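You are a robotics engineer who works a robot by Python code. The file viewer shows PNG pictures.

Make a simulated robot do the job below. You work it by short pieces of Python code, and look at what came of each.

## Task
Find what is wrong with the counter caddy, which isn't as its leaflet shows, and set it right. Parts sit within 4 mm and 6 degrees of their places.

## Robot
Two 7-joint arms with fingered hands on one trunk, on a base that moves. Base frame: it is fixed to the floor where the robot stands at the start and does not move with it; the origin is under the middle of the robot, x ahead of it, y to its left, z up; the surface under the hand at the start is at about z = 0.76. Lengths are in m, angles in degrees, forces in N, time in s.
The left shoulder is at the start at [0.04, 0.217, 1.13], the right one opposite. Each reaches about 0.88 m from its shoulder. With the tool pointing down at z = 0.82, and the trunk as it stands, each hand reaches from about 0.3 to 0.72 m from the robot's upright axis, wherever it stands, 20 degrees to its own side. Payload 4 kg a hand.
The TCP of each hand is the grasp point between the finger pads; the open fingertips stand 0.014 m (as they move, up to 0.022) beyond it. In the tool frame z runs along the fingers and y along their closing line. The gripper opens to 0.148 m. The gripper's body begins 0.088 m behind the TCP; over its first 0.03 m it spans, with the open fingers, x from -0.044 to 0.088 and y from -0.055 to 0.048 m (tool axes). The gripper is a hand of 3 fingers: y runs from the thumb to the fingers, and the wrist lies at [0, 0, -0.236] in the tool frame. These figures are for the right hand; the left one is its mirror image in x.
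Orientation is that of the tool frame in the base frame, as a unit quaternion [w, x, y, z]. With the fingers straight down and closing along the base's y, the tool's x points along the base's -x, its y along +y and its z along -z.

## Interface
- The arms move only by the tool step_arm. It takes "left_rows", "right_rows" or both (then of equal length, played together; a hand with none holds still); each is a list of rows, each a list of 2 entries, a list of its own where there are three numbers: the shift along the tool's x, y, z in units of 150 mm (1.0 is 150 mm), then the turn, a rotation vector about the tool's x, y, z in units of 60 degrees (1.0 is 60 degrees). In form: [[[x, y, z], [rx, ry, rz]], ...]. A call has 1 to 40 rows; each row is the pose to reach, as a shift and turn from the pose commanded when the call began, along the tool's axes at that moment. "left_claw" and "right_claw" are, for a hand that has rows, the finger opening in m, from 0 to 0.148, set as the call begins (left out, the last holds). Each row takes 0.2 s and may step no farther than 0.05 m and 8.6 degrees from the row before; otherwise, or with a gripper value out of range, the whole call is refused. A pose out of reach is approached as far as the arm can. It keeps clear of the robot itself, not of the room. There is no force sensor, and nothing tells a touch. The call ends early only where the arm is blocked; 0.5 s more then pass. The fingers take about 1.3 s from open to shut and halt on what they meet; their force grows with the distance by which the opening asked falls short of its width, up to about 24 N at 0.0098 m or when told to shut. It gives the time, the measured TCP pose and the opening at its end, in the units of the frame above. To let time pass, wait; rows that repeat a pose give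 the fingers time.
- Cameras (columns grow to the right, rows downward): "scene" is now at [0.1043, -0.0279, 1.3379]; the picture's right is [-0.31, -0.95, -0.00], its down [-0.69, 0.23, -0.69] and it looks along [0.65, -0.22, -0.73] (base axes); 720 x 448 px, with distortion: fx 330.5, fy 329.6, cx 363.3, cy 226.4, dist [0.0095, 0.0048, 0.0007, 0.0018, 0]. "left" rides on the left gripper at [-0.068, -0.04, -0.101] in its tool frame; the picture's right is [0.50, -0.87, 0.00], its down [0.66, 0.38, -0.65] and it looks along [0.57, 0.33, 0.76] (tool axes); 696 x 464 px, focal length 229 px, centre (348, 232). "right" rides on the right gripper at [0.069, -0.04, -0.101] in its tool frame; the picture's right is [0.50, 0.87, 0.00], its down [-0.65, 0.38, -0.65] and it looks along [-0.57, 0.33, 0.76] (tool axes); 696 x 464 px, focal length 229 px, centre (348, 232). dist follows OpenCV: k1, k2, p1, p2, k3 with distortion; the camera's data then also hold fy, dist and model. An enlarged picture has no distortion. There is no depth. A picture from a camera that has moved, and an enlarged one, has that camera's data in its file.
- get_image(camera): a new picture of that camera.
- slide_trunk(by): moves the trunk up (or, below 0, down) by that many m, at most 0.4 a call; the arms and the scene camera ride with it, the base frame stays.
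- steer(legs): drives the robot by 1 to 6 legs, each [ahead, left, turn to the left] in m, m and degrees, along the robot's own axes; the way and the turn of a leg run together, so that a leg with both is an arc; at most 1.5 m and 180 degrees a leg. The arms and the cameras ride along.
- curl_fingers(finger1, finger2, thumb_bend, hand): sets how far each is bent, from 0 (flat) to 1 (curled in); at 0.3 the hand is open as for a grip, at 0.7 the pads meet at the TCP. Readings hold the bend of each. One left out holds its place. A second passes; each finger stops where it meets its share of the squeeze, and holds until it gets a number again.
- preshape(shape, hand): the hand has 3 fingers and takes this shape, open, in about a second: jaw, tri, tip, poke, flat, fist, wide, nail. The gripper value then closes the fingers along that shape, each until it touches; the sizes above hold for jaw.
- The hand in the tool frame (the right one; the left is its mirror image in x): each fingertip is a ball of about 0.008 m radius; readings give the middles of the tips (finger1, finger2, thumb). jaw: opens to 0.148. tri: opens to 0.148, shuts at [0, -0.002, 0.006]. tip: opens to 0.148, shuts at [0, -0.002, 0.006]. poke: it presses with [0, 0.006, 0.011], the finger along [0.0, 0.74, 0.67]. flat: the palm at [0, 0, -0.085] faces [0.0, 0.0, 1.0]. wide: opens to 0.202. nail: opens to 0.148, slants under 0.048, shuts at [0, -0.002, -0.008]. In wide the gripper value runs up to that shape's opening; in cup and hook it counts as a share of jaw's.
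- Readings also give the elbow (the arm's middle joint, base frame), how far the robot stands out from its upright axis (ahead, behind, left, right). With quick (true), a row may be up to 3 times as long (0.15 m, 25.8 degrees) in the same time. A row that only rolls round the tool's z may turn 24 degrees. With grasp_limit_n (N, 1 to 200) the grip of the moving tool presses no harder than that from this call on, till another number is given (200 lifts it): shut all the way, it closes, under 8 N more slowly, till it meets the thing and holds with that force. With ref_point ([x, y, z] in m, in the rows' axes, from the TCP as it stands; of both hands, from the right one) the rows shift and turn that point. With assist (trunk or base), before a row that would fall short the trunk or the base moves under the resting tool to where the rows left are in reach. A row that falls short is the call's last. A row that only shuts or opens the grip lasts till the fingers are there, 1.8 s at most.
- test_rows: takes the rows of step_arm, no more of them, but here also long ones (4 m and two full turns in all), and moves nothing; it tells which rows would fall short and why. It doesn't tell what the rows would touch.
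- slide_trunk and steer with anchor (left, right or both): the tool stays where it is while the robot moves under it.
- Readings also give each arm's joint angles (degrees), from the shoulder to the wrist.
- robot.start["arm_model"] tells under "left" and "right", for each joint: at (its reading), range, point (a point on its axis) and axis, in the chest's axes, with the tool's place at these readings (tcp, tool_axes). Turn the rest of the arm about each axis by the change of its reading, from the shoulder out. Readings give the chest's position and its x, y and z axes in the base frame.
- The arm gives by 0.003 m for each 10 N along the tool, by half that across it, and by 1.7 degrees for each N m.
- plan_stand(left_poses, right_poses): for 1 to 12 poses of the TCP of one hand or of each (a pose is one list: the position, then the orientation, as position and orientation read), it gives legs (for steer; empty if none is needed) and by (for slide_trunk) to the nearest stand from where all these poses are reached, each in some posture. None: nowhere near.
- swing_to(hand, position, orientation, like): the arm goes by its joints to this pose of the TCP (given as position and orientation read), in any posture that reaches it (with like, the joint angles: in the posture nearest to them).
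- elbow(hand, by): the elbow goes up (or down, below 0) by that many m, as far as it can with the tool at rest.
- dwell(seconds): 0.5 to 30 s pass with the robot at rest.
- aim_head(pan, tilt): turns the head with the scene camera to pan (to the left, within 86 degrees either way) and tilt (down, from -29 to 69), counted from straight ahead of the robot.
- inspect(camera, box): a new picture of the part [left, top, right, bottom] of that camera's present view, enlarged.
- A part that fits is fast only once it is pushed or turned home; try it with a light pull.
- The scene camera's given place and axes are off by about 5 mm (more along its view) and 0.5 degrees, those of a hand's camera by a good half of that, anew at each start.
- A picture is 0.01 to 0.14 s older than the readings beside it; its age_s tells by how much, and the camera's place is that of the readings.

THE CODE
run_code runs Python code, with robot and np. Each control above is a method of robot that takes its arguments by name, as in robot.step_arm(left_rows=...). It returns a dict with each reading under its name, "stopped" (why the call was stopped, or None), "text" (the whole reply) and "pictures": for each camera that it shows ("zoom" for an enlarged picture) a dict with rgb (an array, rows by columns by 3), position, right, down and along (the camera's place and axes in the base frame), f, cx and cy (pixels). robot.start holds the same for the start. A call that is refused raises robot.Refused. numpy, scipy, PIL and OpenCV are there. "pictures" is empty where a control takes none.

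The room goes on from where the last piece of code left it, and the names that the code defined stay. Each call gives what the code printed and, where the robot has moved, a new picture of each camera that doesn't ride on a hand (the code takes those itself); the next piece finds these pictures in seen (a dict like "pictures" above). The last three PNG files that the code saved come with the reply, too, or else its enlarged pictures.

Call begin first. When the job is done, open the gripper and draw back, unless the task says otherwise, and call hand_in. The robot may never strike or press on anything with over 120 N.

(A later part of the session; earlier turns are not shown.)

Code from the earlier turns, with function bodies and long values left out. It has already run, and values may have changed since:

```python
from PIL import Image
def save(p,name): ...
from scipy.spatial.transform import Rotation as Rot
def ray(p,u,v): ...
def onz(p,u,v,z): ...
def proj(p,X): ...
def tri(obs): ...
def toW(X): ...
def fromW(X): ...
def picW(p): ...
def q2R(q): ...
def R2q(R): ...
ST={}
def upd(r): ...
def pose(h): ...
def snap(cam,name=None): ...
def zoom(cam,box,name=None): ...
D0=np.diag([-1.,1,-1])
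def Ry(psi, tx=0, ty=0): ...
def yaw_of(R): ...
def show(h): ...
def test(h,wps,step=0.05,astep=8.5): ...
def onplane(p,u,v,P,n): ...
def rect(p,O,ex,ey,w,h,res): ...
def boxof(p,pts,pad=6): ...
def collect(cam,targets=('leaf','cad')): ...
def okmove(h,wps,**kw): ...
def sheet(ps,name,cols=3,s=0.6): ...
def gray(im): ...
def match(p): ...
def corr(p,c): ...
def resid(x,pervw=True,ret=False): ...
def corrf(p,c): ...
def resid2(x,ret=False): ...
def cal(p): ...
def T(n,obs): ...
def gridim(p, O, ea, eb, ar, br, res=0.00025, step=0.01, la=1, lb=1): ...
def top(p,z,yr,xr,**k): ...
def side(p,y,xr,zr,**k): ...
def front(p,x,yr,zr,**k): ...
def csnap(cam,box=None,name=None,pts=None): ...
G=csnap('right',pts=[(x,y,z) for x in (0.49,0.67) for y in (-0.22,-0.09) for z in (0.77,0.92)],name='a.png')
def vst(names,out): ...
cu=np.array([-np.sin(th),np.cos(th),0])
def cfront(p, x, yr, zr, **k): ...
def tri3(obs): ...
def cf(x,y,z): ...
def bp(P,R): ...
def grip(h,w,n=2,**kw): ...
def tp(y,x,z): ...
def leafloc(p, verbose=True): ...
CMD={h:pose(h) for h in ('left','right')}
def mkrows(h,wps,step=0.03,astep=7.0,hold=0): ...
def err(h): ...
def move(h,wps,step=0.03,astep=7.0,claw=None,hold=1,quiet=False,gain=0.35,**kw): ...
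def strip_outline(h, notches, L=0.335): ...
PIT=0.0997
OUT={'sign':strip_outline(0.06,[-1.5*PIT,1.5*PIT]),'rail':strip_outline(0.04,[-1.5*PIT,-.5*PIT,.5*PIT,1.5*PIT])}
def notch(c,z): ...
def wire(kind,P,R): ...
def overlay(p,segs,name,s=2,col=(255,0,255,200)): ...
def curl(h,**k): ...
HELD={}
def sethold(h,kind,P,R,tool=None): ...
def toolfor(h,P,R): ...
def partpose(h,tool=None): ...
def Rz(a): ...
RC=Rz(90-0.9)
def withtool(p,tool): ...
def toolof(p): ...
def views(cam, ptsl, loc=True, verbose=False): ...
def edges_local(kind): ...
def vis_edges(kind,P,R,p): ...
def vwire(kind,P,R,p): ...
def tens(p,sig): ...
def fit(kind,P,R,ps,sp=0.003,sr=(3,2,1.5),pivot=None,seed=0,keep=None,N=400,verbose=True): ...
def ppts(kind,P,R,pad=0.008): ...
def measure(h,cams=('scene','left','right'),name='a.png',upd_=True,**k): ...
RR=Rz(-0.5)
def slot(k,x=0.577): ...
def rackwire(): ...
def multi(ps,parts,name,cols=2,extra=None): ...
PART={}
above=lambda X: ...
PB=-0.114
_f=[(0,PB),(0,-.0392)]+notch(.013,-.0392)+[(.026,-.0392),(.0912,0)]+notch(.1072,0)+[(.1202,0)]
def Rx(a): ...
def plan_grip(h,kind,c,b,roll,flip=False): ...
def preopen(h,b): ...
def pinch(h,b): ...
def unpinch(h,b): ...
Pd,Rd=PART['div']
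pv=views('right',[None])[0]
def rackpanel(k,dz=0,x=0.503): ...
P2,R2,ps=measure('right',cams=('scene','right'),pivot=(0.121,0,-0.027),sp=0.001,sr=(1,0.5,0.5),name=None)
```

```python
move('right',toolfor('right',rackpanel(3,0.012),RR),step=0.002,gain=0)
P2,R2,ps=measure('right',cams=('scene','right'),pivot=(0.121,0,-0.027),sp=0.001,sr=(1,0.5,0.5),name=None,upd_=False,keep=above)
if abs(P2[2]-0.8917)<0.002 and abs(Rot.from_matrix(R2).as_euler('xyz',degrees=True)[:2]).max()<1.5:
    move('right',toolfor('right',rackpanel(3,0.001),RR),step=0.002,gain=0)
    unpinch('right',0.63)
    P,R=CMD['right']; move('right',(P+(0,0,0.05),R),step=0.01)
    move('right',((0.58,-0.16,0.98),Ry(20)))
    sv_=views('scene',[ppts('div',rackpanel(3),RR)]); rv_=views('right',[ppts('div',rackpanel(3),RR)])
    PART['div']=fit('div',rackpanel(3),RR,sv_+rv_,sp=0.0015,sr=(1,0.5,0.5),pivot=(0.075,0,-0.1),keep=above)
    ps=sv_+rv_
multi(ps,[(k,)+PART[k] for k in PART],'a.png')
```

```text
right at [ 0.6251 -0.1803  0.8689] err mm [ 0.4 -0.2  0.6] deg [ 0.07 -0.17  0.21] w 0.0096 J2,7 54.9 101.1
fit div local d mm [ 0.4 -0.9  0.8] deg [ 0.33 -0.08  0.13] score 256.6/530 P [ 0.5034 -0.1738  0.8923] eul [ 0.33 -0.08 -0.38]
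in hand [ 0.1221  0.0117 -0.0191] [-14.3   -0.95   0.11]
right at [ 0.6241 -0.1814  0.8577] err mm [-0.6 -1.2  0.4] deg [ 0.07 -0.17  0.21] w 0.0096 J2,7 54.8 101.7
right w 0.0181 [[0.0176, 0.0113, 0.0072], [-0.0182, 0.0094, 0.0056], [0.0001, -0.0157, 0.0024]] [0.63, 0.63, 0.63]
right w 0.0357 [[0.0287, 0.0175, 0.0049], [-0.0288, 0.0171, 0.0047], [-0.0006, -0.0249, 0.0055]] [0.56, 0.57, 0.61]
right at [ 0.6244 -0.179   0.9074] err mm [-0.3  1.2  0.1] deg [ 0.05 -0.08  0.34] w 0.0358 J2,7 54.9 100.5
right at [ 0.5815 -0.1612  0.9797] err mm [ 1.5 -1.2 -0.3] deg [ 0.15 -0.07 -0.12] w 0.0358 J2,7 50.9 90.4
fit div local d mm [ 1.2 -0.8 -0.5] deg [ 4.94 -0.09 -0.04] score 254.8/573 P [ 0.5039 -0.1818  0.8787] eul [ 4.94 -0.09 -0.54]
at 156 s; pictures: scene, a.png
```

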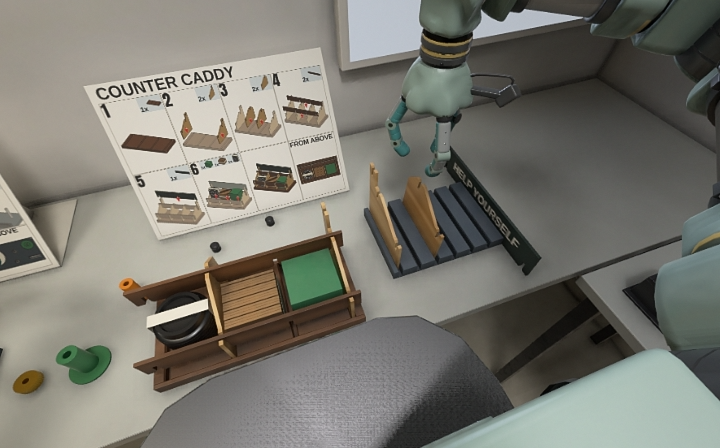

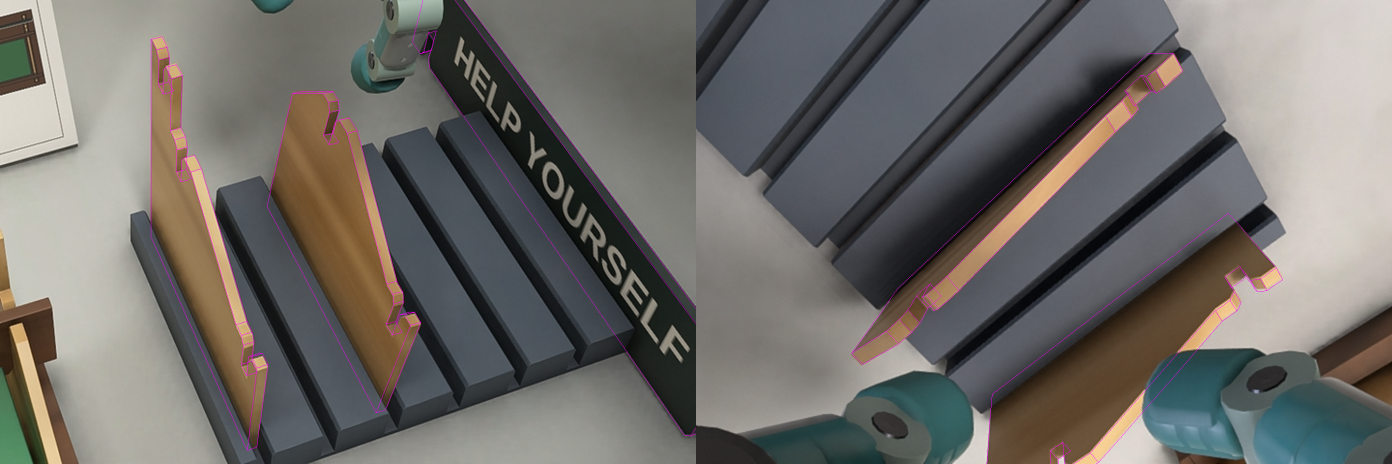

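```python
upd(robot.aim_head(pan=0,tilt=52))
okmove('right',((0.50,0.02,1.0),Ry(30)))
RCp=Rz(-0.9)
Prr=np.array([0.5497,0.170,0.8850]); Pfr=np.array([0.4546,0.170,0.8457])
def cadpanel(k,dz=0): return np.array([0.4420,0.170,0.8850+dz])+cu*((k-1.5)*PIT+0.0015)
cp=[ppts('rail',Prr,RC),ppts('rail',Pfr,RC),ppts('end',cadpanel(0),RCp),ppts('div',cadpanel(2),RCp)]
VS={c:views(c,cp,verbose=True) for c in ('scene','left','right')}
PART['rr']=fit('rail',Prr,RC,[VS[c][0] for c in VS],sp=0.001,sr=(1,0.2,0.2))
PART['fr']=fit('rail',Pfr,RC,[VS[c][1] for c in VS],sp=0.001,sr=(1,0.2,0.2))
PART['p0']=fit('end',cadpanel(0),RCp,[VS[c][2] for c in ('scene','right')]+[G],sp=0.001,sr=(0.7,0.3,0.3),pivot=(0.075,0,-0.05),keep=above)
PART['p2']=fit('div',cadpanel(2),RCp,[VS[c][3] for c in VS],sp=0.001,sr=(0.7,0.3,0.3),pivot=(0.075,0,-0.05),keep=above)
KIND={'rr':'rail','fr':'rail','p0':'end','p2':'div','sign':'sign','div':'div','end':'end'}
def parts(*ks): return [(KIND[k],)+tuple(PART[k]) for k in ks]
multi([VS['scene'][0],VS['left'][3],VS['right'][2],VS['right'][3]],parts('rr','fr','p0','p2'),'a.png')
```

```text
right at [0.4979 0.0195 0.9998] err mm [-2.1 -0.5 -0.2] deg [-0.05 -0.15 -0.03] w 0.0358 J2,7 27.1 116.4
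scene n 119 dpos [ 0.1752  0.1338 -0.6409] drot [ 0.018  -0.0037  0.0022] rms 0.10972766571532486
left n 85 dpos [-2.0121 -0.3511 -0.059 ] drot [-0.013   0.0785 -0.0165] rms 0.08653978489363157
right n 75 dpos [ 0.6339  0.2374 -0.2733] drot [-0.0224  0.1352  0.0064] rms 0.13172514837023896
fit rail local d mm [-4.5 -0.2 -0.6] deg [-0.45 -0.19  0.36] score 495.1/1100 P [0.5499 0.1655 0.8844] eul [-0.45 -0.19 89.46]
fit rail local d mm [-3.1  0.1 -0.8] deg [0.26 0.08 0.15] score 525.9/1096 P [0.4544 0.1669 0.8449] eul [ 0.26  0.08 89.25]
fit end local d mm [ 0.6 -4.7  1.1] deg [0.1  0.33 0.03] score 408.9/923 P [0.4405 0.0171 0.8866] eul [ 0.1   0.33 -0.87]
fit div local d mm [ 0.2 -3.6  0.3] deg [0.23 0.31 0.04] score 369.8/873 P [0.4432 0.2175 0.8857] eul [ 0.23  0.31 -0.86]
at 160 s; pictures: scene, a.png
```

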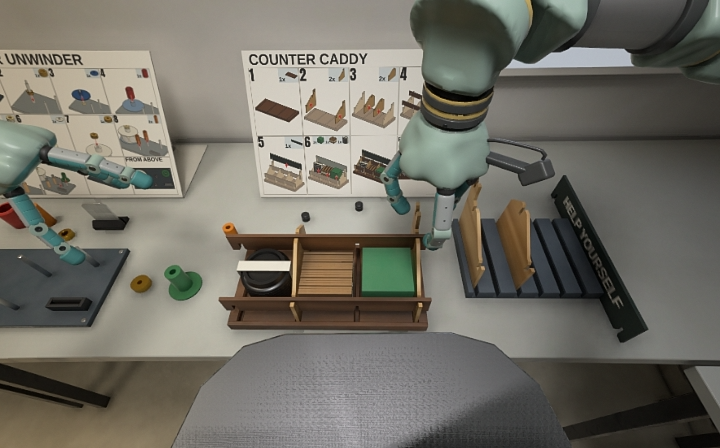

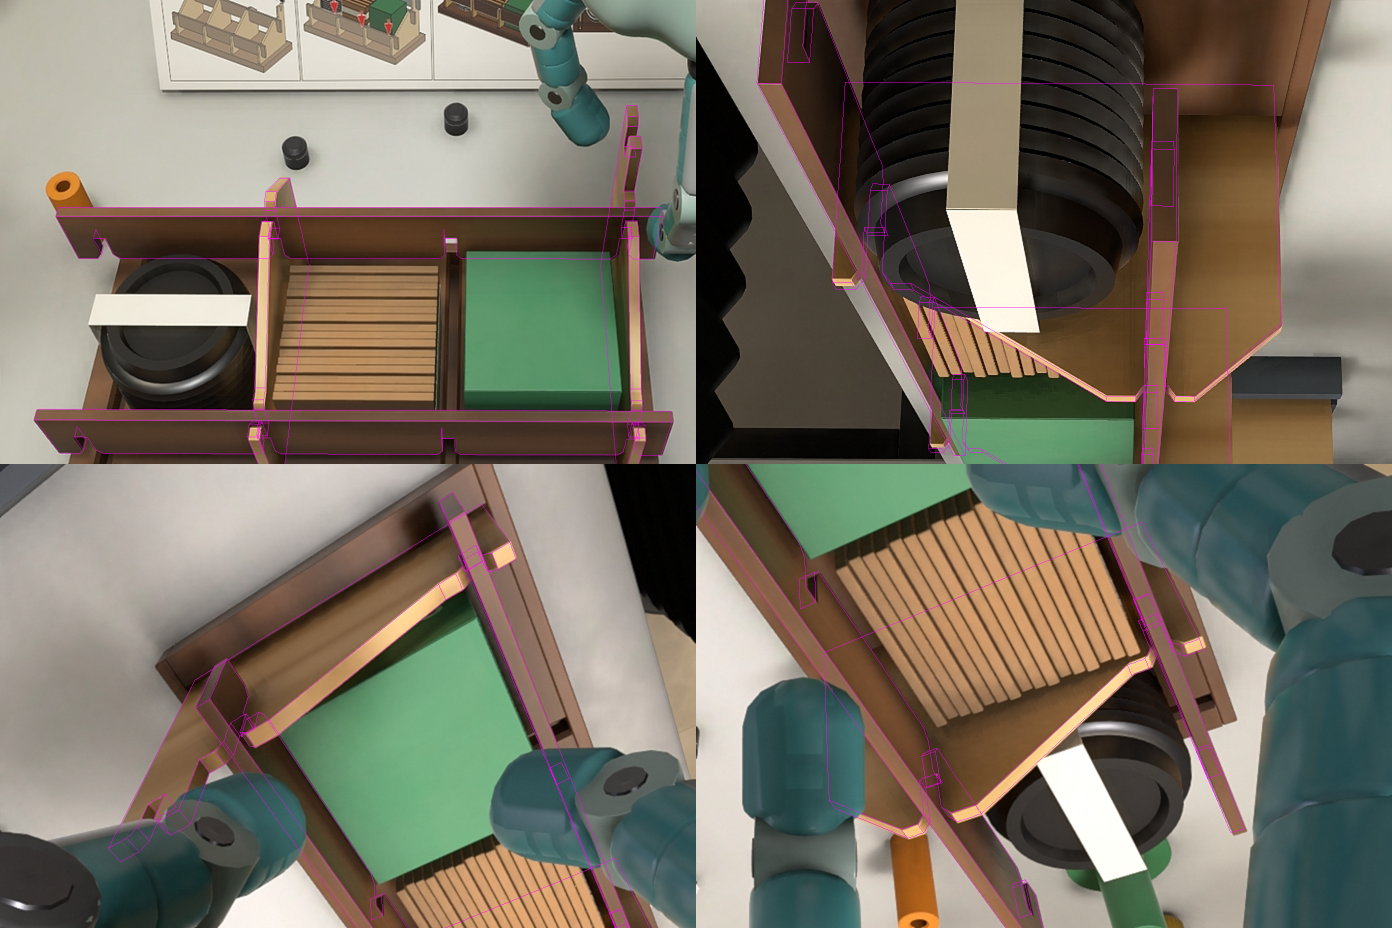

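```python
PIT=0.100
OUT['sign']=strip_outline(0.06,[-1.5*PIT,1.5*PIT]); OUT['rail']=strip_outline(0.04,[-1.5*PIT,-.5*PIT,.5*PIT,1.5*PIT])
Prr=PART['rr'][0].copy(); RCr=Rz(89.3)
plan_grip('right','rail',(-0.003,-0.011),0.62,-6)
curl('right',finger1=0.575,finger2=0.575,thumb_bend=0.63)
okmove('right',[toolfor('right',Prr+(0,0,0.10),RCr),toolfor('right',Prr+(0,0,0.035),RCr)],step=0.02,grasp_limit_n=9)
move('right',toolfor('right',Prr+(0,0,0.03),RCr),step=0.01)
pv=views('right',[None],verbose=True)[0]
Pt,Rt=toolof(pv); print('vis tool - cmd',(Pt-CMD['right'][0])*1000)
P2,R2=fit('rail',Prr,RCr,[pv],sp=0.001,sr=(0.2,0.1,0.2))
move('right',toolfor('right',Prr,RCr),step=0.006,gain=0.2)
ps=[views('scene',[ppts('rail',Prr,RCr)])[0],views('left',[ppts('rail',Prr,RCr,0.02)])[0]]
multi(ps,parts('rr'),'a.png')
```

```text
right w 0.0314 [[0.0273, 0.0161, 0.0053], [-0.0278, 0.0159, 0.0048], [0.0006, -0.0211, 0.0064]] [0.57, 0.57, 0.63]
right at [0.553  0.1607 0.9142] err mm [-1.5 -1.7  0.3] deg [0.3  0.26 0.05] w 0.0314 J2,7 4.5 54.1
right at [0.5554 0.1621 0.9092] err mm [ 1.  -0.4  0.3] deg [0.3  0.26 0.05] w 0.0314 J2,7 4.5 54.0
vis tool - cmd [ 0.1294 -0.4543  0.3158]
fit rail local d mm [-1.  -0.3 -0.6] deg [-0.02  0.03 -0.08] score 129.2/269 P [0.5502 0.1645 0.8837] eul [-0.02  0.03 89.22]
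right at [0.5559 0.1631 0.8809] err mm [1.4 0.7 2. ] deg [-0.41 -0.37  0.09] w 0.0314 J2,7 3.7 55.2
at 166 s; pictures: scene, a.png
```

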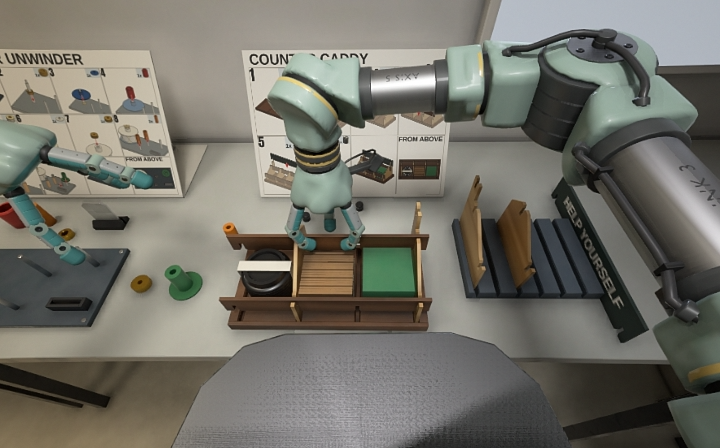

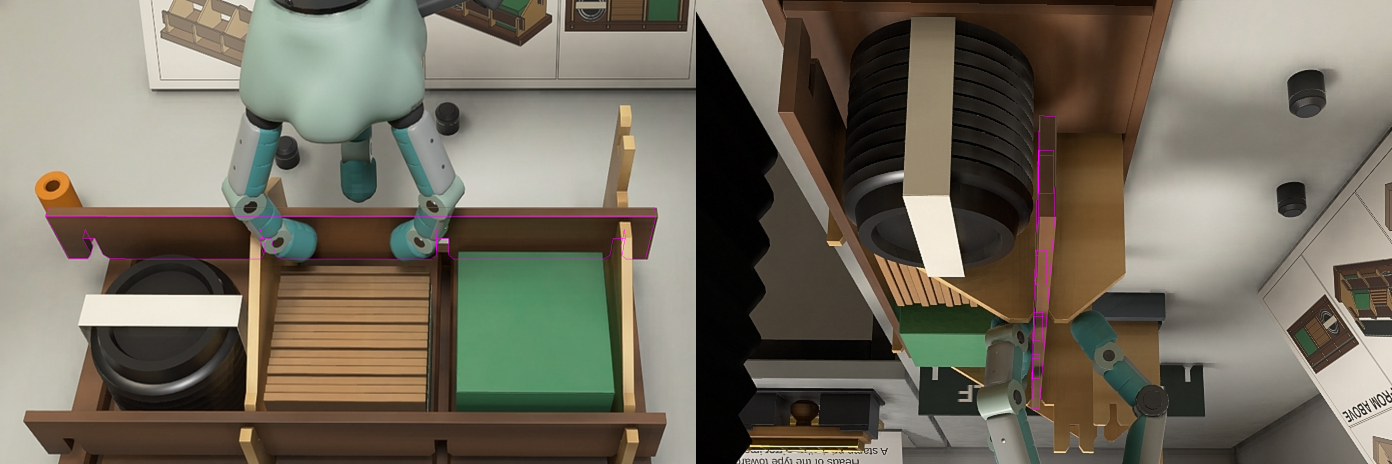

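```python
move('right',toolfor('right',Prr,RCr),step=0.006,gain=0.2)
pinch('right',0.62)
move('right',toolfor('right',Prr+(0,0,0.004),RCr),step=0.002,gain=0.0)
P2,R2,ps=measure('right',pivot=(0,0,-0.011),sp=0.001,sr=(2,0.7,0.3),name=None)
multi(ps[:2],[('rail',P2,R2)]+parts('p0','p2'),'a.png')
```

```text
right at [0.555  0.1642 0.8802] err mm [0.5 1.7 1.3] deg [-0.24 -0.34  0.17] w 0.0314 J2,7 3.7 55.4
right w 0.0157 [[0.0188, 0.0113, 0.0053], [-0.0179, 0.0096, 0.0059], [-0.0001, -0.0149, 0.0056]] [0.63, 0.63, 0.66]
right w 0.0127 [[0.0207, 0.0127, 0.007], [-0.0216, 0.0133, 0.0077], [0.0002, -0.0051, 0.0012]] [0.61, 0.61, 0.69]
right at [0.5536 0.1626 0.8832] err mm [-0.9  0.2  0.3] deg [-0.24 -0.34  0.17] w 0.0124 J2,7 3.8 55.5
fit rail local d mm [-0.3  0.1 -0. ] deg [-2.96 -0.8  -0.07] score 477.5/994 P [0.5492 0.165  0.8883] eul [-2.96 -0.8  89.25]
in hand [-0.0025  0.0059 -0.0048] [-8.96 -0.8  -0.03]
at 170 s; pictures: scene, a.png
```

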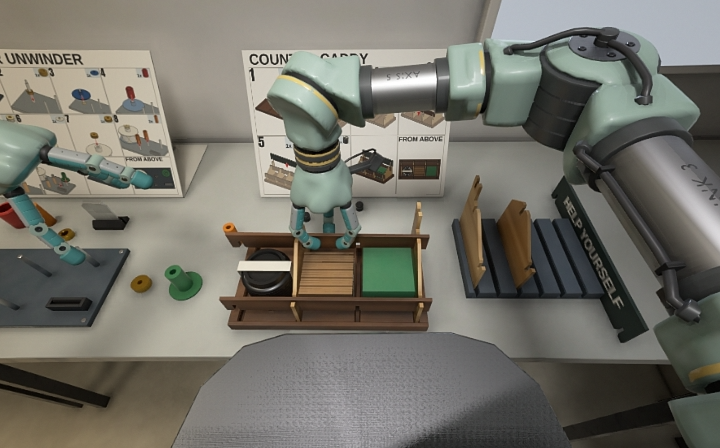

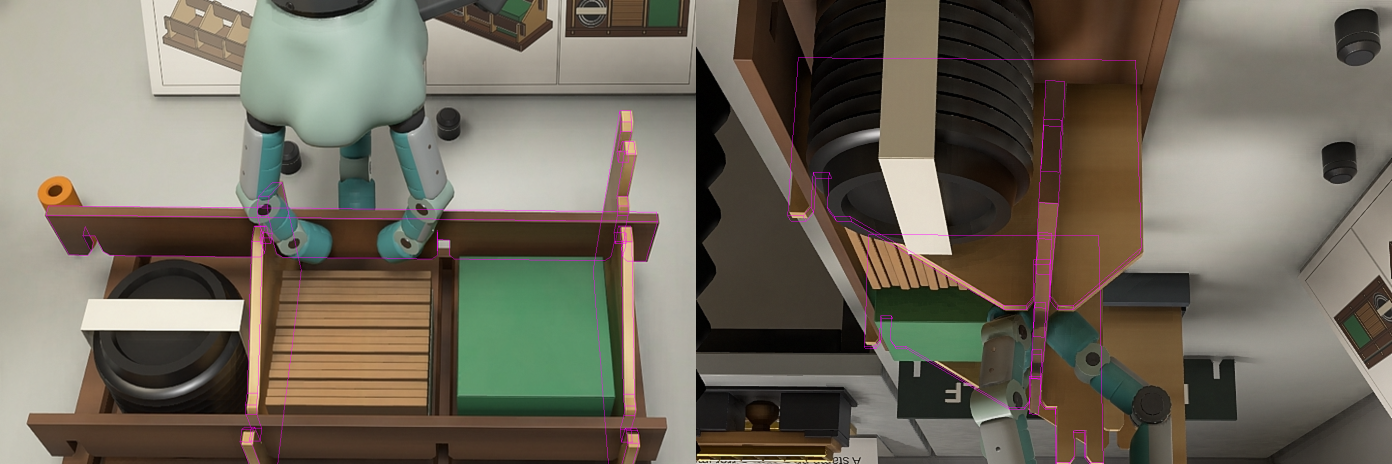

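```python
P,R=CMD['right']; move('right',(P-(0,0,0.004),R),step=0.002,gain=0.0)
plan_grip('right','rail',(-0.003,-0.011),0.62,-6)
curl('right',thumb_bend=0.60); curl('right',thumb_bend=0.68)
for b in (0.70,0.715,0.73,0.745):
    curl('right',thumb_bend=b)
Image.new('RGB',(8,8)).save('a.png')
```

```text
right at [0.555  0.1617 0.8799] err mm [ 0.5 -0.8  1. ] deg [-0.24 -0.34  0.17] w 0.0118 J2,7 3.9 55.4
right w 0.0217 [[0.0189, 0.0114, 0.0058], [-0.0201, 0.0119, 0.006], [0.0, -0.0206, 0.0021]] [0.63, 0.61, 0.6]
right w 0.0152 [[0.0189, 0.0114, 0.0058], [-0.0201, 0.0119, 0.006], [-0.0001, -0.0121, 0.0061]] [0.63, 0.62, 0.68]
right w 0.0121 [[0.0184, 0.0115, 0.0053], [-0.0206, 0.0115, 0.0064], [0.0007, -0.0082, 0.0058]] [0.62, 0.62, 0.69]
right w 0.0132 [[0.0208, 0.013, 0.006], [-0.0208, 0.0123, 0.0064], [-0.0004, -0.0058, 0.006]] [0.61, 0.61, 0.7]
right w 0.0125 [[0.0221, 0.0133, 0.0074], [-0.02, 0.0123, 0.0062], [-0.0002, -0.0066, 0.0043]] [0.61, 0.61, 0.7]
right w 0.0125 [[0.0207, 0.0123, 0.0071], [-0.0212, 0.0125, 0.0071], [-0.0004, -0.0044, 0.005]] [0.61, 0.61, 0.71]
at 178 s; pictures: scene, a.png
```

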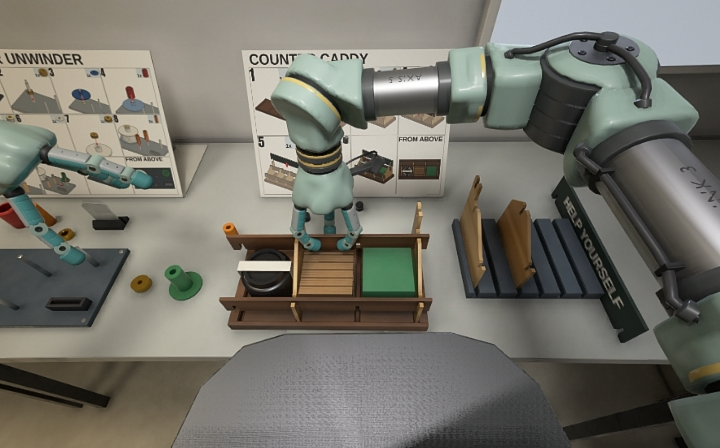

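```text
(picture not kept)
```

```python
move('right',toolfor('right',Prr+(0,0,0.004),RCr),step=0.002,gain=0.0)
P2,R2,ps=measure('right',pivot=(0,0,-0.011),sp=0.001,sr=(2,0.7,0.3),name=None)
move('right',toolfor('right',Prr+(0,0,0.004),RCr),step=0.002,astep=1.5,gain=0.0)
move('right',toolfor('right',Prr+(0,0,0.010),RCr),step=0.002,gain=0.0)
P2,R2,ps=measure('right',pivot=(0,0,-0.011),sp=0.001,sr=(2,0.7,0.3),name=None)
multi(ps[:2],[('rail',P2,R2)]+parts('p0','p2'),'a.png'); print(ST['right_fingertips'])
```

```text
right at [0.5543 0.1624 0.8816] err mm [-0.1 -0.1 -1.3] deg [0.21 0.33 0.12] w 0.0126 J2,7 4.2 55.0
fit rail local d mm [-0.4  0.6  0.7] deg [-2.47 -0.25  0.16] score 468.3/994 P [0.5487 0.165  0.8891] eul [-2.47 -0.24 89.46]
in hand [-0.0025  0.0064 -0.0056] [-8.47 -0.24  0.17]
right at [0.555  0.1623 0.8809] err mm [-0.3 -0.6 -1. ] deg [-0.11 -0.01 -0.3 ] w 0.0125 J2,7 3.6 52.6
right at [0.5543 0.1617 0.8875] err mm [-1.  -1.2 -0.4] deg [-0.11 -0.01 -0.3 ] w 0.0124 J2,7 3.6 52.6
fit rail local d mm [-0.9  0.2  0.5] deg [-2.58  0.57  0.05] score 480.6/994 P [0.5491 0.1648 0.8948] eul [-2.58  0.57 89.34]
in hand [-0.0017  0.0072 -0.0059] [-11.05   0.33   0.18]
[[0.0207, 0.011, 0.0062], [-0.0212, 0.0125, 0.0071], [-0.0004, -0.0044, 0.005]]
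at 181 s; pictures: scene, a.png
```

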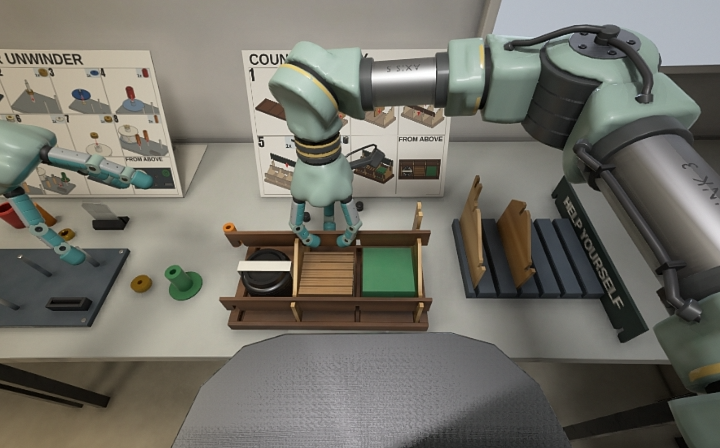

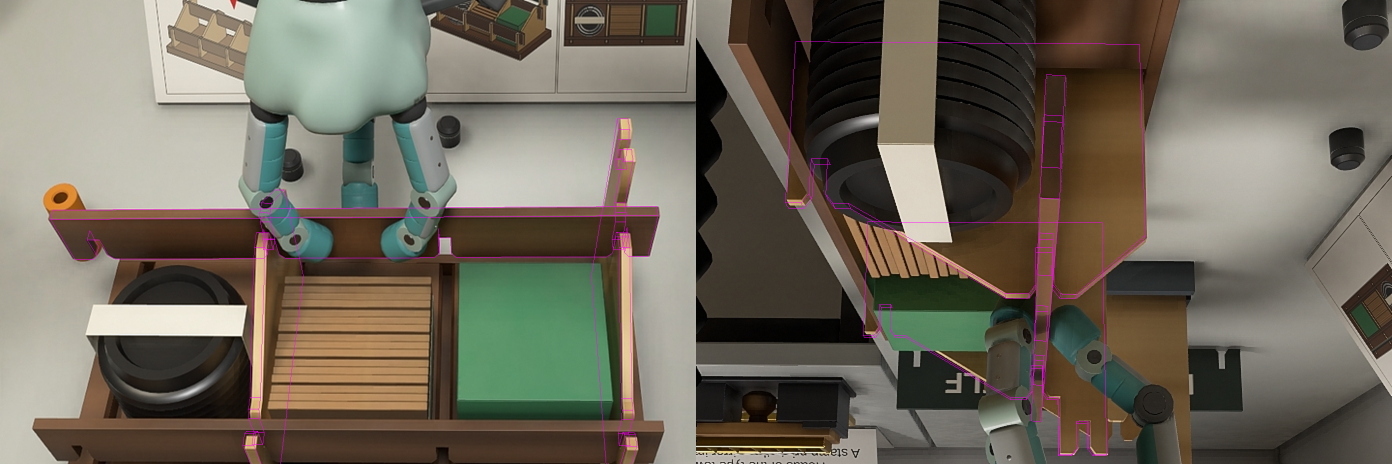

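```python
move('right',toolfor('right',Prr+(0,0,0.010),RCr),step=0.002,astep=1.5,gain=0.0)
move('right',toolfor('right',Prr+(0,0,0.020),RCr),step=0.002,gain=0.0)
P2,R2,ps=measure('right',pivot=(0,0,-0.011),sp=0.001,sr=(2,0.7,0.3),name=None)
p0=fit('end',*PART['p0'],[ps[0],ps[1]],sp=0.001,sr=(0.7,0.5,0.2),keep=above)
if abs(p0[0][2]-PART['p0'][0][2])<0.002:
    move('right',toolfor('right',Prr+(0,0,0.020),RCr),step=0.002,astep=1.5,gain=0.0)
    move('right',toolfor('right',Prr+(0,0,0.046),RCr),step=0.002,gain=0.0)
    P2,R2,ps=measure('right',pivot=(0,0,-0.011),sp=0.001,sr=(3,0.7,0.5),name=None)
multi(ps[:2],[('rail',P2,R2)]+parts('p0','p2'),'a.png'); print(ST['right_fingertips'])
```

```text
right at [0.5553 0.1639 0.8869] err mm [-0.5  0.2 -0.3] deg [-0.04  0.03 -0.17] w 0.0125 J2,7 3.5 49.8
right at [0.5553 0.1624 0.8977] err mm [-0.4 -1.3  0.5] deg [-0.06  0.03 -0.33] w 0.0124 J2,7 3.6 49.5
fit rail local d mm [ 1.1 -0.3  0.3] deg [-0.64 -0.13 -0.1 ] score 452.7/993 P [0.5501 0.1666 0.9046] eul [-0.64 -0.13 89.2 ]
in hand [-0.0029  0.007  -0.0063] [-11.68   0.19   0.09]
fit end local d mm [ 1.3 -0.2 -0.5] deg [0.05 0.32 0.06] score 256.0/668 P [0.4418 0.0169 0.8861] eul [ 0.15  0.65 -0.81]
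right at [0.555  0.1639 0.8962] err mm [-0.4  1.3 -0.6] deg [ 0.04 -0.03 -0.36] w 0.0124 J2,7 3.6 48.9
right at [0.5547 0.1629 0.9227] err mm [-0.7  0.3 -0.1] deg [-0.02 -0.12 -0.35] w 0.0124 J2,7 3.6 47.9
fit rail local d mm [ 0.3 -0.4 -0.2] deg [ 0.19  0.09 -0.15] score 481.2/994 P [0.5503 0.1658 0.9302] eul [ 0.19  0.09 89.15]
in hand [-0.0031  0.0066 -0.0062] [-11.49   0.26  -0.07]
[[0.0211, 0.0135, 0.007], [-0.0212, 0.0125, 0.0071], [-0.0001, -0.0043, 0.0045]]
at 187 s; pictures: scene, a.png
```

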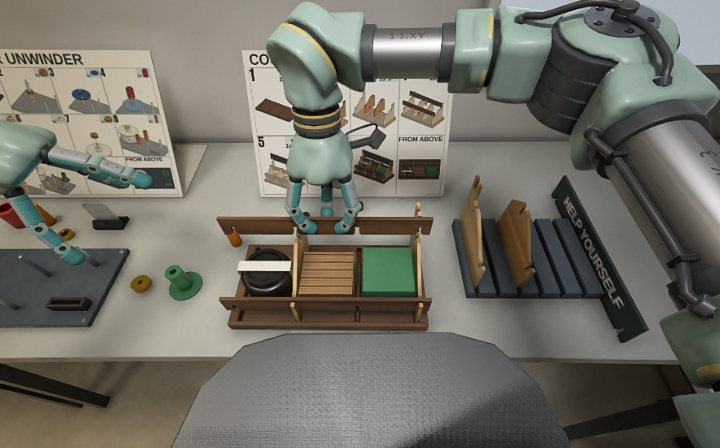

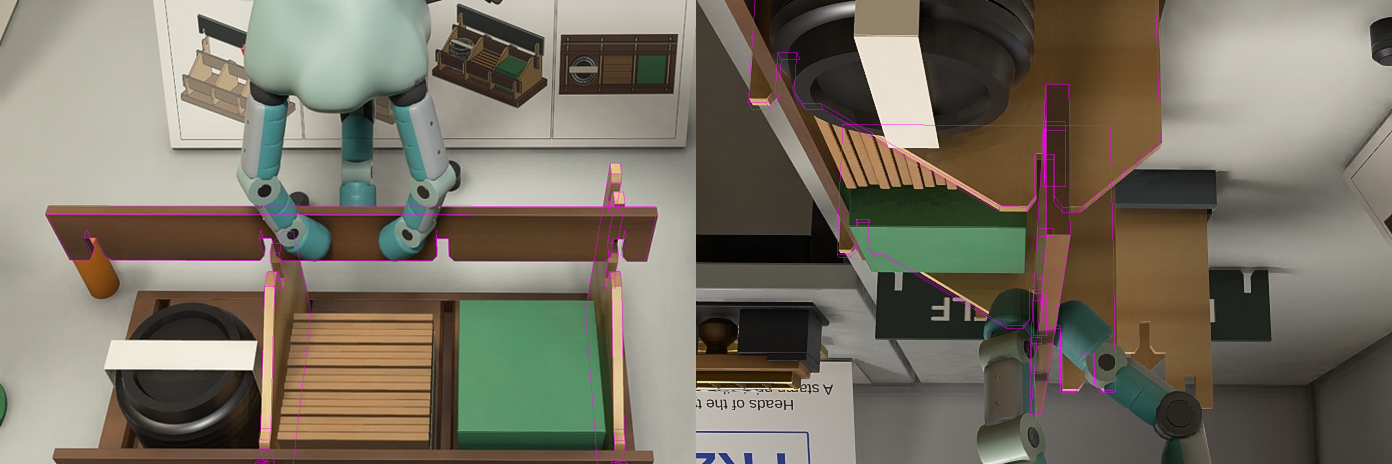

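```python
move('right',toolfor('right',np.array([0.548,0.166,1.0]),RCr),step=0.015)
wp=[toolfor('right',np.array([0.58,-0.05,1.0]),Rz(60)),toolfor('right',slot(5)+(0,0,0.99),RR)]
okmove('right',wp,step=0.025,astep=5)
okmove('right',toolfor('right',slot(5)+(0,0,0.87),RR),step=0.02)
move('right',toolfor('right',slot(5)+(0,0,0.835),RR),step=0.01)
upd(robot.aim_head(pan=-20,tilt=52))
def rackmeasure(k,kind,keep=None,**kw):
    P,R=partpose('right')
    b1=[slot(k,x)+(0,y,z) for x in (0.48,0.56) for y in (-0.03,0.03) for z in (0.77,0.81)]
    b2=[slot(k,x)+(0,y,z) for x in (0.47,0.68) for y in (-0.05,0.05) for z in (0.77,0.85)]
    ps=views('scene',[b2,ppts(kind,P,R)])+views('right',[b1,None])
    P2,R2=fit(kind,P,R,ps,keep=keep,**kw); return P2,R2,ps
P2,R2,ps=rackmeasure(5,'rail',sp=0.0015,sr=(1.5,0.5,0.5)); sethold('right','rail',P2,R2); print(HELD['right'][1])
multi([ps[1],ps[3]],[('rail',P2,R2)],'a.png')
```

```text
right at [0.553  0.1648 0.993 ] err mm [-0.1  2.   0.4] deg [-0.08  0.22  0.  ] w 0.0124 J2,7 3.1 44.1
right at [ 0.5759 -0.2563  0.9824] err mm [ 2.1 -1.9 -0.2] deg [-0.2  -0.03  0.  ] w 0.0124 J2,7 66.4 91.1
right at [ 0.574  -0.253   0.8613] err mm [ 0.2  1.3 -1.3] deg [ 0.06 -0.09 -0.03] w 0.0124 J2,7 67.5 98.5
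right at [ 0.5726 -0.2528  0.8275] err mm [-1.2  1.6 -0.1] deg [ 0.17 -0.08  0.09] w 0.0124 J2,7 66.9 99.7
fit rail local d mm [-3.3  0.6  1. ] deg [-0.2   0.08  0.35] score 568.9/1075 P [ 0.5733 -0.248   0.8359] eul [-0.14  0.05 -0.12]
[ 0.0001  0.0074 -0.007 ]
at 198 s; pictures: scene, a.png
```

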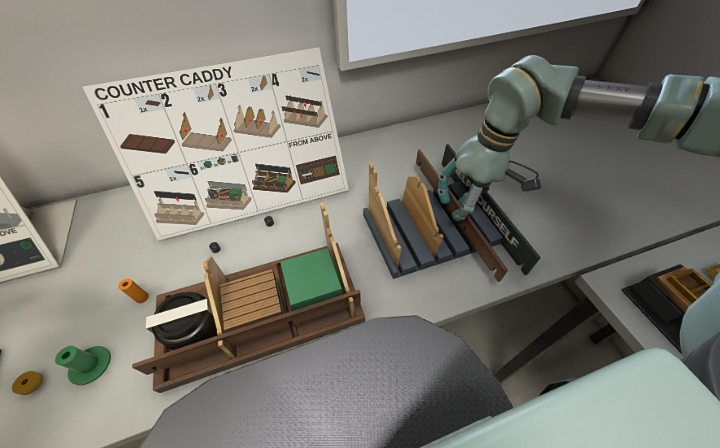

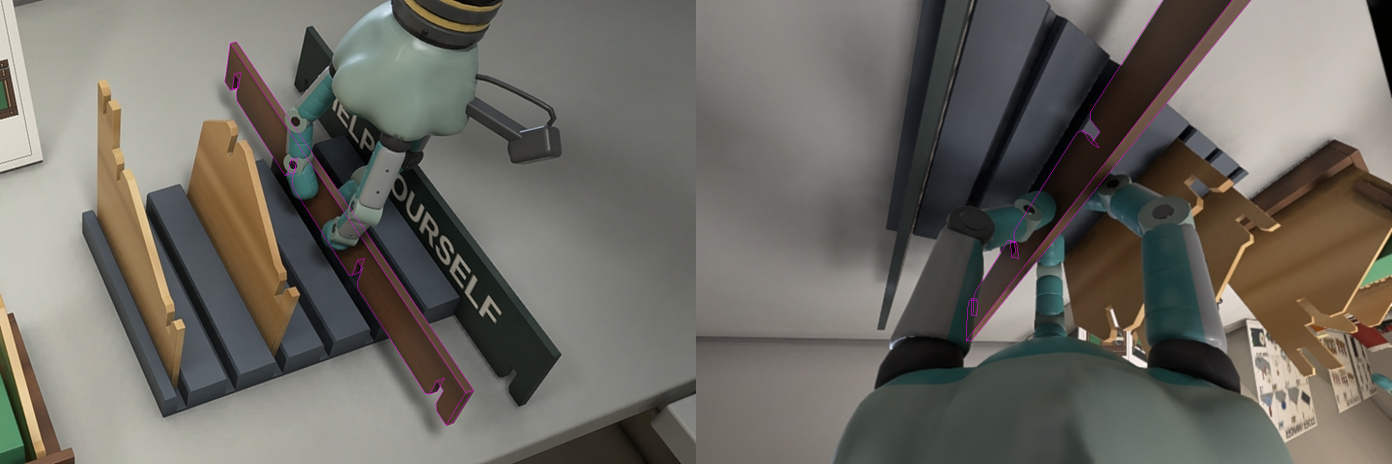

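```python
tg=slot(5)+(0,0.0004,0)
move('right',toolfor('right',tg+(0,0,0.828),RR),step=0.003,gain=0)
move('right',toolfor('right',tg+(0,0,0.817),RR),step=0.002,gain=0)
kp=lambda X:(X[:,2]>0.786)|(X[:,0]<0.49)
P2,R2,ps=rackmeasure(5,'rail',keep=kp,sp=0.001,sr=(1.5,0.5,0.3))
if abs(P2[2]-0.817)<0.002 and abs(Rot.from_matrix(R2).as_euler('xyz',degrees=True)[0])<4:
    move('right',toolfor('right',tg+(0,0,0.809),RR),step=0.002,gain=0)
    curl('right',finger1=0.58,finger2=0.58,thumb_bend=0.68)
    curl('right',thumb_bend=0.67)
    P,R=CMD['right']; move('right',(P+(0,0,0.04),R),step=0.008)
    move('right',(P+(0,0,0.13),Ry(0)),step=0.02)
    Pq=tg+(0,0,0.806)
    ps=views('scene',[ppts('rail',Pq,RR,0.03)])+views('right',[None])
    PART['rr']=fit('rail',Pq,RR,ps,keep=kp,sp=0.0015,sr=(3,0.3,0.3),pivot=(0,0,-0.03))
multi([ps[0],ps[-1]],parts('rr','sign','div'),'a.png')
```

```text
right at [ 0.5768 -0.2527  0.8197] err mm [-0.3  1.9  0.1] deg [-0.14  0.04 -0.26] w 0.0124 J2,7 66.3 99.9
right at [ 0.5768 -0.2552  0.8075] err mm [-0.3 -0.6 -1.1] deg [-0.27  0.14 -0.25] w 0.0124 J2,7 66.0 100.2
fit rail local d mm [ 0.3 -0.7 -0.8] deg [ 0.24  0.2  -0.07] score 304.5/631 P [ 0.5773 -0.2495  0.8162] eul [ 0.24  0.2  -0.57]
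right at [ 0.5764 -0.2553  0.8015] err mm [-0.7 -0.7  0.9] deg [-0.25  0.01 -0.15] w 0.0124 J2,7 65.7 100.4
right w 0.024 [[0.0273, 0.0158, 0.0058], [-0.0272, 0.0155, 0.0057], [-0.0004, -0.0116, 0.0058]] [0.57, 0.57, 0.67]
right w 0.0253 [[0.0279, 0.0157, 0.0058], [-0.0272, 0.0155, 0.0057], [-0.0004, -0.0141, 0.0062]] [0.57, 0.57, 0.66]
right at [ 0.5751 -0.2548  0.8407] err mm [-2.  -0.2  0.1] deg [-0.27  0.14 -0.25] w 0.0253 J2,7 66.8 99.1
right at [ 0.5777 -0.2547  0.9324] err mm [ 0.6 -0.1  1.8] deg [ 0.13 -0.09  0.14] w 0.0253 J2,7 62.6 98.8
fit rail local d mm [-0.5  0.8 -2.2] deg [ 1.12 -0.12  0.03] score 125.5/249 P [ 0.5765 -0.2485  0.8038] eul [ 1.12 -0.12 -0.47]
at 208 s; pictures: scene, a.png
```

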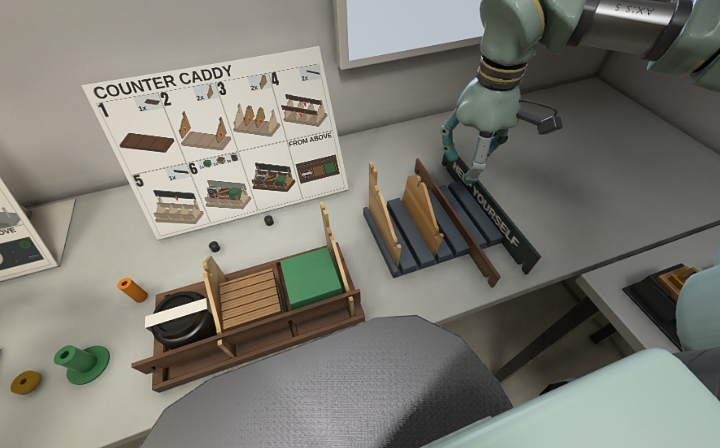

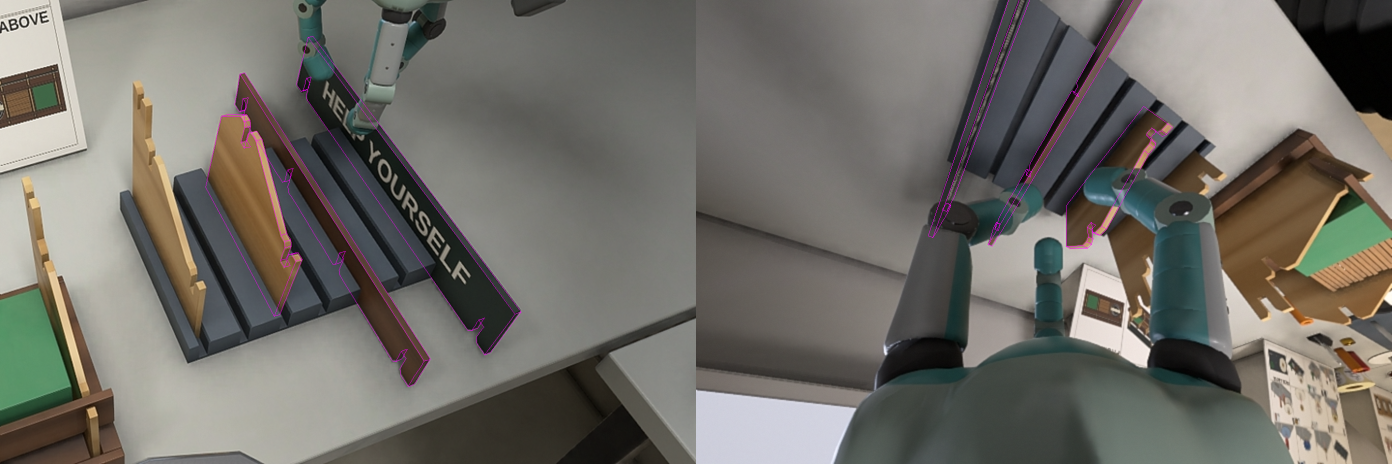

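```python
upd(robot.aim_head(pan=0,tilt=52))
move('right',((0.56,-0.15,1.02),Ry(30)),claw=0.148)
CONT=[(x,y,z) for x in (0.43,0.61) for y in (0.0,0.34) for z in (0.78,0.87)]
SC0=views('scene',[CONT])[0]
okmove('right',((0.56,0.20,0.99),Ry(90)))
RC0,RCf=views('right',[[(x,y,z) for x in (0.44,0.61) for y in (0.07,0.23) for z in (0.78,0.85)],None],verbose=True)
a=top(SC0,0.846,(0.34,0.0),(0.62,0.43),res=0.0004); b=top(RC0,0.782,(0.27,0.03),(0.62,0.43),res=0.0004)
Image.fromarray(np.hstack([np.array(a),np.array(b)])).save('a.png'); save(RC0,'b.png')
```

```text
right at [ 0.5586 -0.1517  1.0218] err mm [-1.4 -1.7  1.8] deg [-0.   -0.26 -0.15] w 0.1466 J2,7 50.7 82.1
right at [0.5598 0.1994 0.9875] err mm [-0.2 -0.6 -2.5] deg [ 0.1  -0.06  0.07] w 0.1466 J2,7 -1.4 53.3
at 214 s; pictures: scene, a.png, b.png
```

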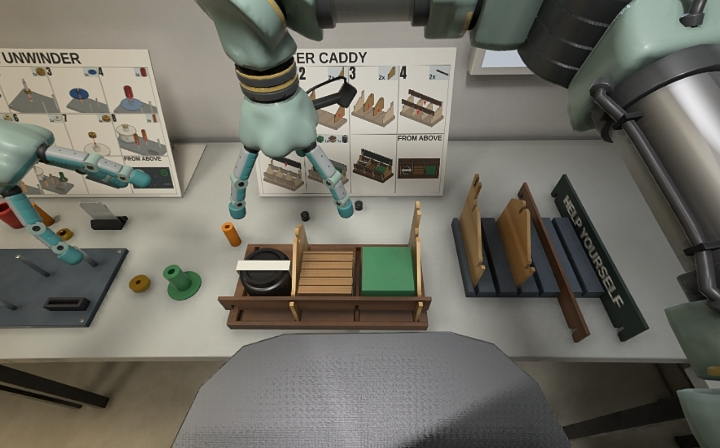

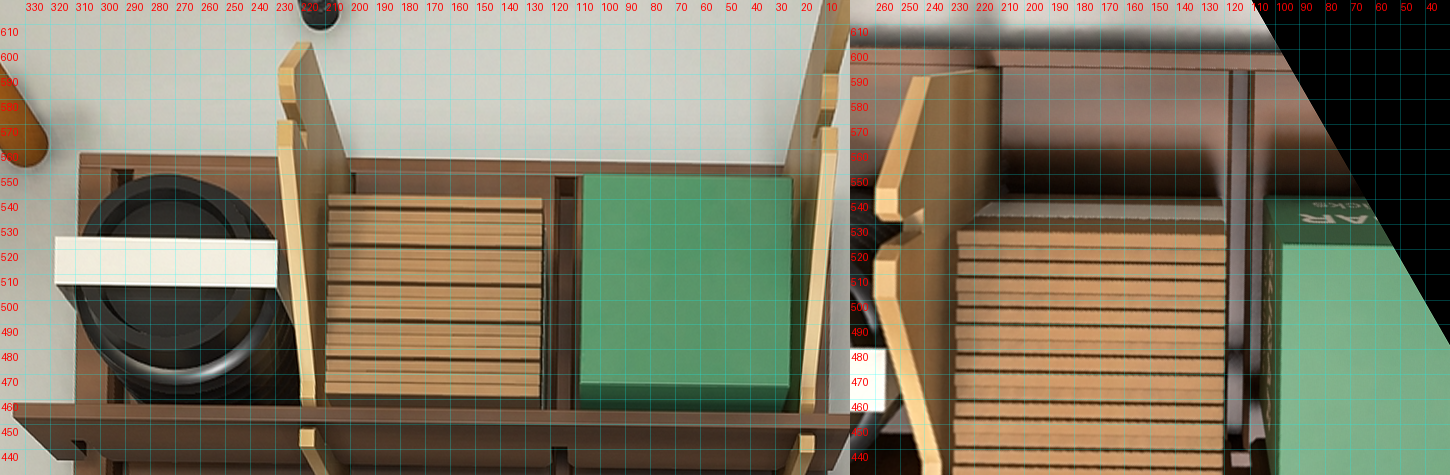

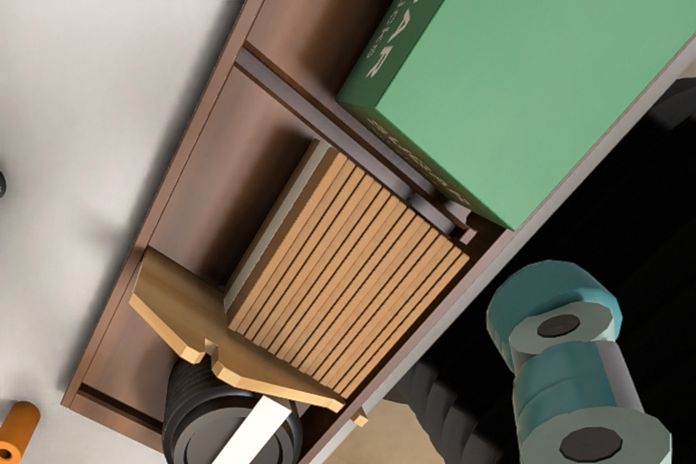

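```python
STK=[(x,y,z) for x in (0.44,0.60) for y in (0.10,0.23) for z in (0.80,0.87)]
move('right',((0.480,0.167,0.93),Ry(89.2)),claw=0.035,step=0.02)
grip('right',0.02)
move('right',((0.480,0.167,0.868),Ry(89.2)),step=0.01)
move('right',((0.480,0.167,0.864),Ry(89.2)),step=0.002)
print(ST['right_fingertips'])
move('right',((0.480,0.167,0.859),Ry(89.2)),step=0.001,gain=0)
print(ST['right_fingertips'])
move('right',((0.488,0.167,0.859),Ry(89.2)),step=0.002,gain=0)
print(ST['right_fingertips'])
p=views('scene',[STK])[0]; pl=views('left',[STK])[0]
Image.fromarray(np.hstack([np.array(top(p,0.846,(0.24,0.09),(0.61,0.43),res=0.18/464)),pl['rgb'][:464]][:1])).save('a.png'); save(pl,'b.png')
```

```text
right at [0.4801 0.1679 0.9302] err mm [0.1 0.9 0.2] deg [0.   0.   0.36] w 0.0405 J2,7 3.3 74.4
right w 0.019 [[0.0142, 0.0076, 0.0049], [-0.0131, 0.0067, 0.0055], [-0.0002, -0.017, 0.0045]] [0.66, 0.66, 0.65]
right at [0.481  0.1681 0.8691] err mm [1.  1.1 1.1] deg [ 0.06  0.09 -0.21] w 0.0205 J2,7 3.0 77.4
right at [0.4786 0.1669 0.8653] err mm [-1.4 -0.1  1.3] deg [ 0.03  0.25 -0.21] w 0.0205 J2,7 3.0 77.8
[[0.0149, 0.0095, 0.0057], [-0.0149, 0.0088, 0.0058], [-0.0002, -0.0183, 0.0055]]
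right at [0.479  0.1665 0.8608] err mm [-1.  -0.5  1.8] deg [ 0.06  0.09 -0.21] w 0.0208 J2,7 2.9 77.9
[[0.0149, 0.0095, 0.0057], [-0.0149, 0.0088, 0.0058], [-0.0002, -0.0183, 0.0055]]
right at [0.4864 0.168  0.8612] err mm [-1.6  1.   2.2] deg [ 0.16  0.03 -0.21] w 0.0194 J2,7 3.1 76.3
[[0.0149, 0.0095, 0.0057], [-0.0162, 0.009, 0.0065], [-0.0002, -0.0183, 0.0055]]
at 223 s; pictures: scene, a.png, b.png
```

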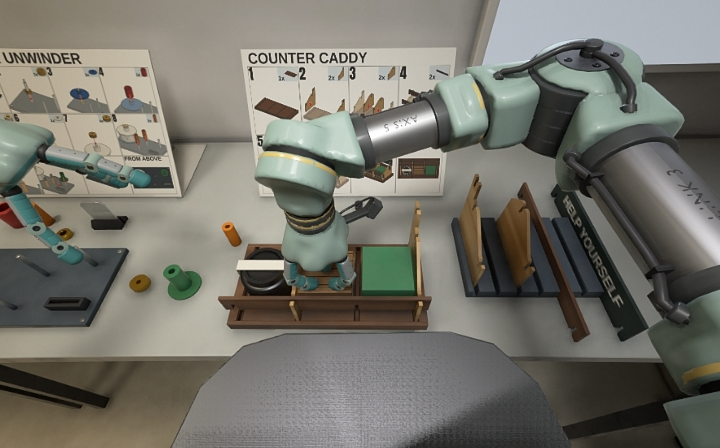

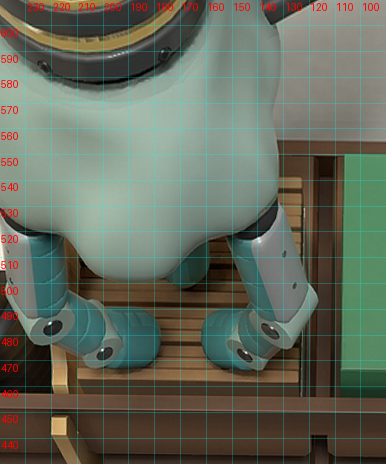

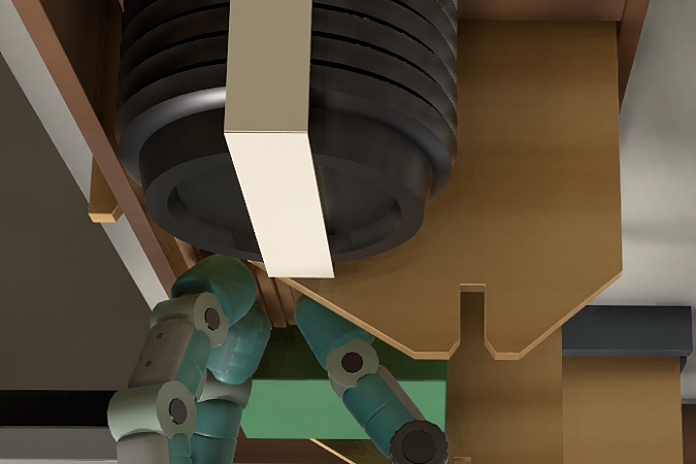

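```python
move('right',[((0.488,0.167,0.864),Ry(89.2)),((0.481,0.167,0.864),Ry(89.2))],step=0.004,gain=0)
move('right',((0.481,0.167,0.857),Ry(89.2)),step=0.001,gain=0)
print(ST['right_fingertips'])
move('right',((0.489,0.167,0.857),Ry(89.2)),step=0.002,gain=0)
print(ST['right_fingertips'])
p=views('scene',[STK])[0]
top(p,0.846,(0.24,0.09),(0.61,0.43),res=0.18/464).save('a.png')
```

```text
right at [0.4813 0.1667 0.8638] err mm [ 0.3 -0.3 -0.2] deg [ 0.09 -0.06 -0.21] w 0.0189 J2,7 3.0 77.5
right at [0.4796 0.1675 0.861 ] err mm [-1.4  0.5  4. ] deg [ 0.13 -0.22 -0.06] w 0.0203 J2,7 2.8 77.7
[[0.0158, 0.0089, 0.0062], [-0.0145, 0.0087, 0.006], [-0.0002, -0.0183, 0.0055]]
right at [0.4873 0.1666 0.8597] err mm [-1.7 -0.4  2.7] deg [ 0.13  0.19 -0.06] w 0.0202 J2,7 3.2 75.9
[[0.0147, 0.0083, 0.006], [-0.0145, 0.0087, 0.006], [0.0001, -0.0177, 0.0056]]
at 228 s; pictures: scene, a.png
```

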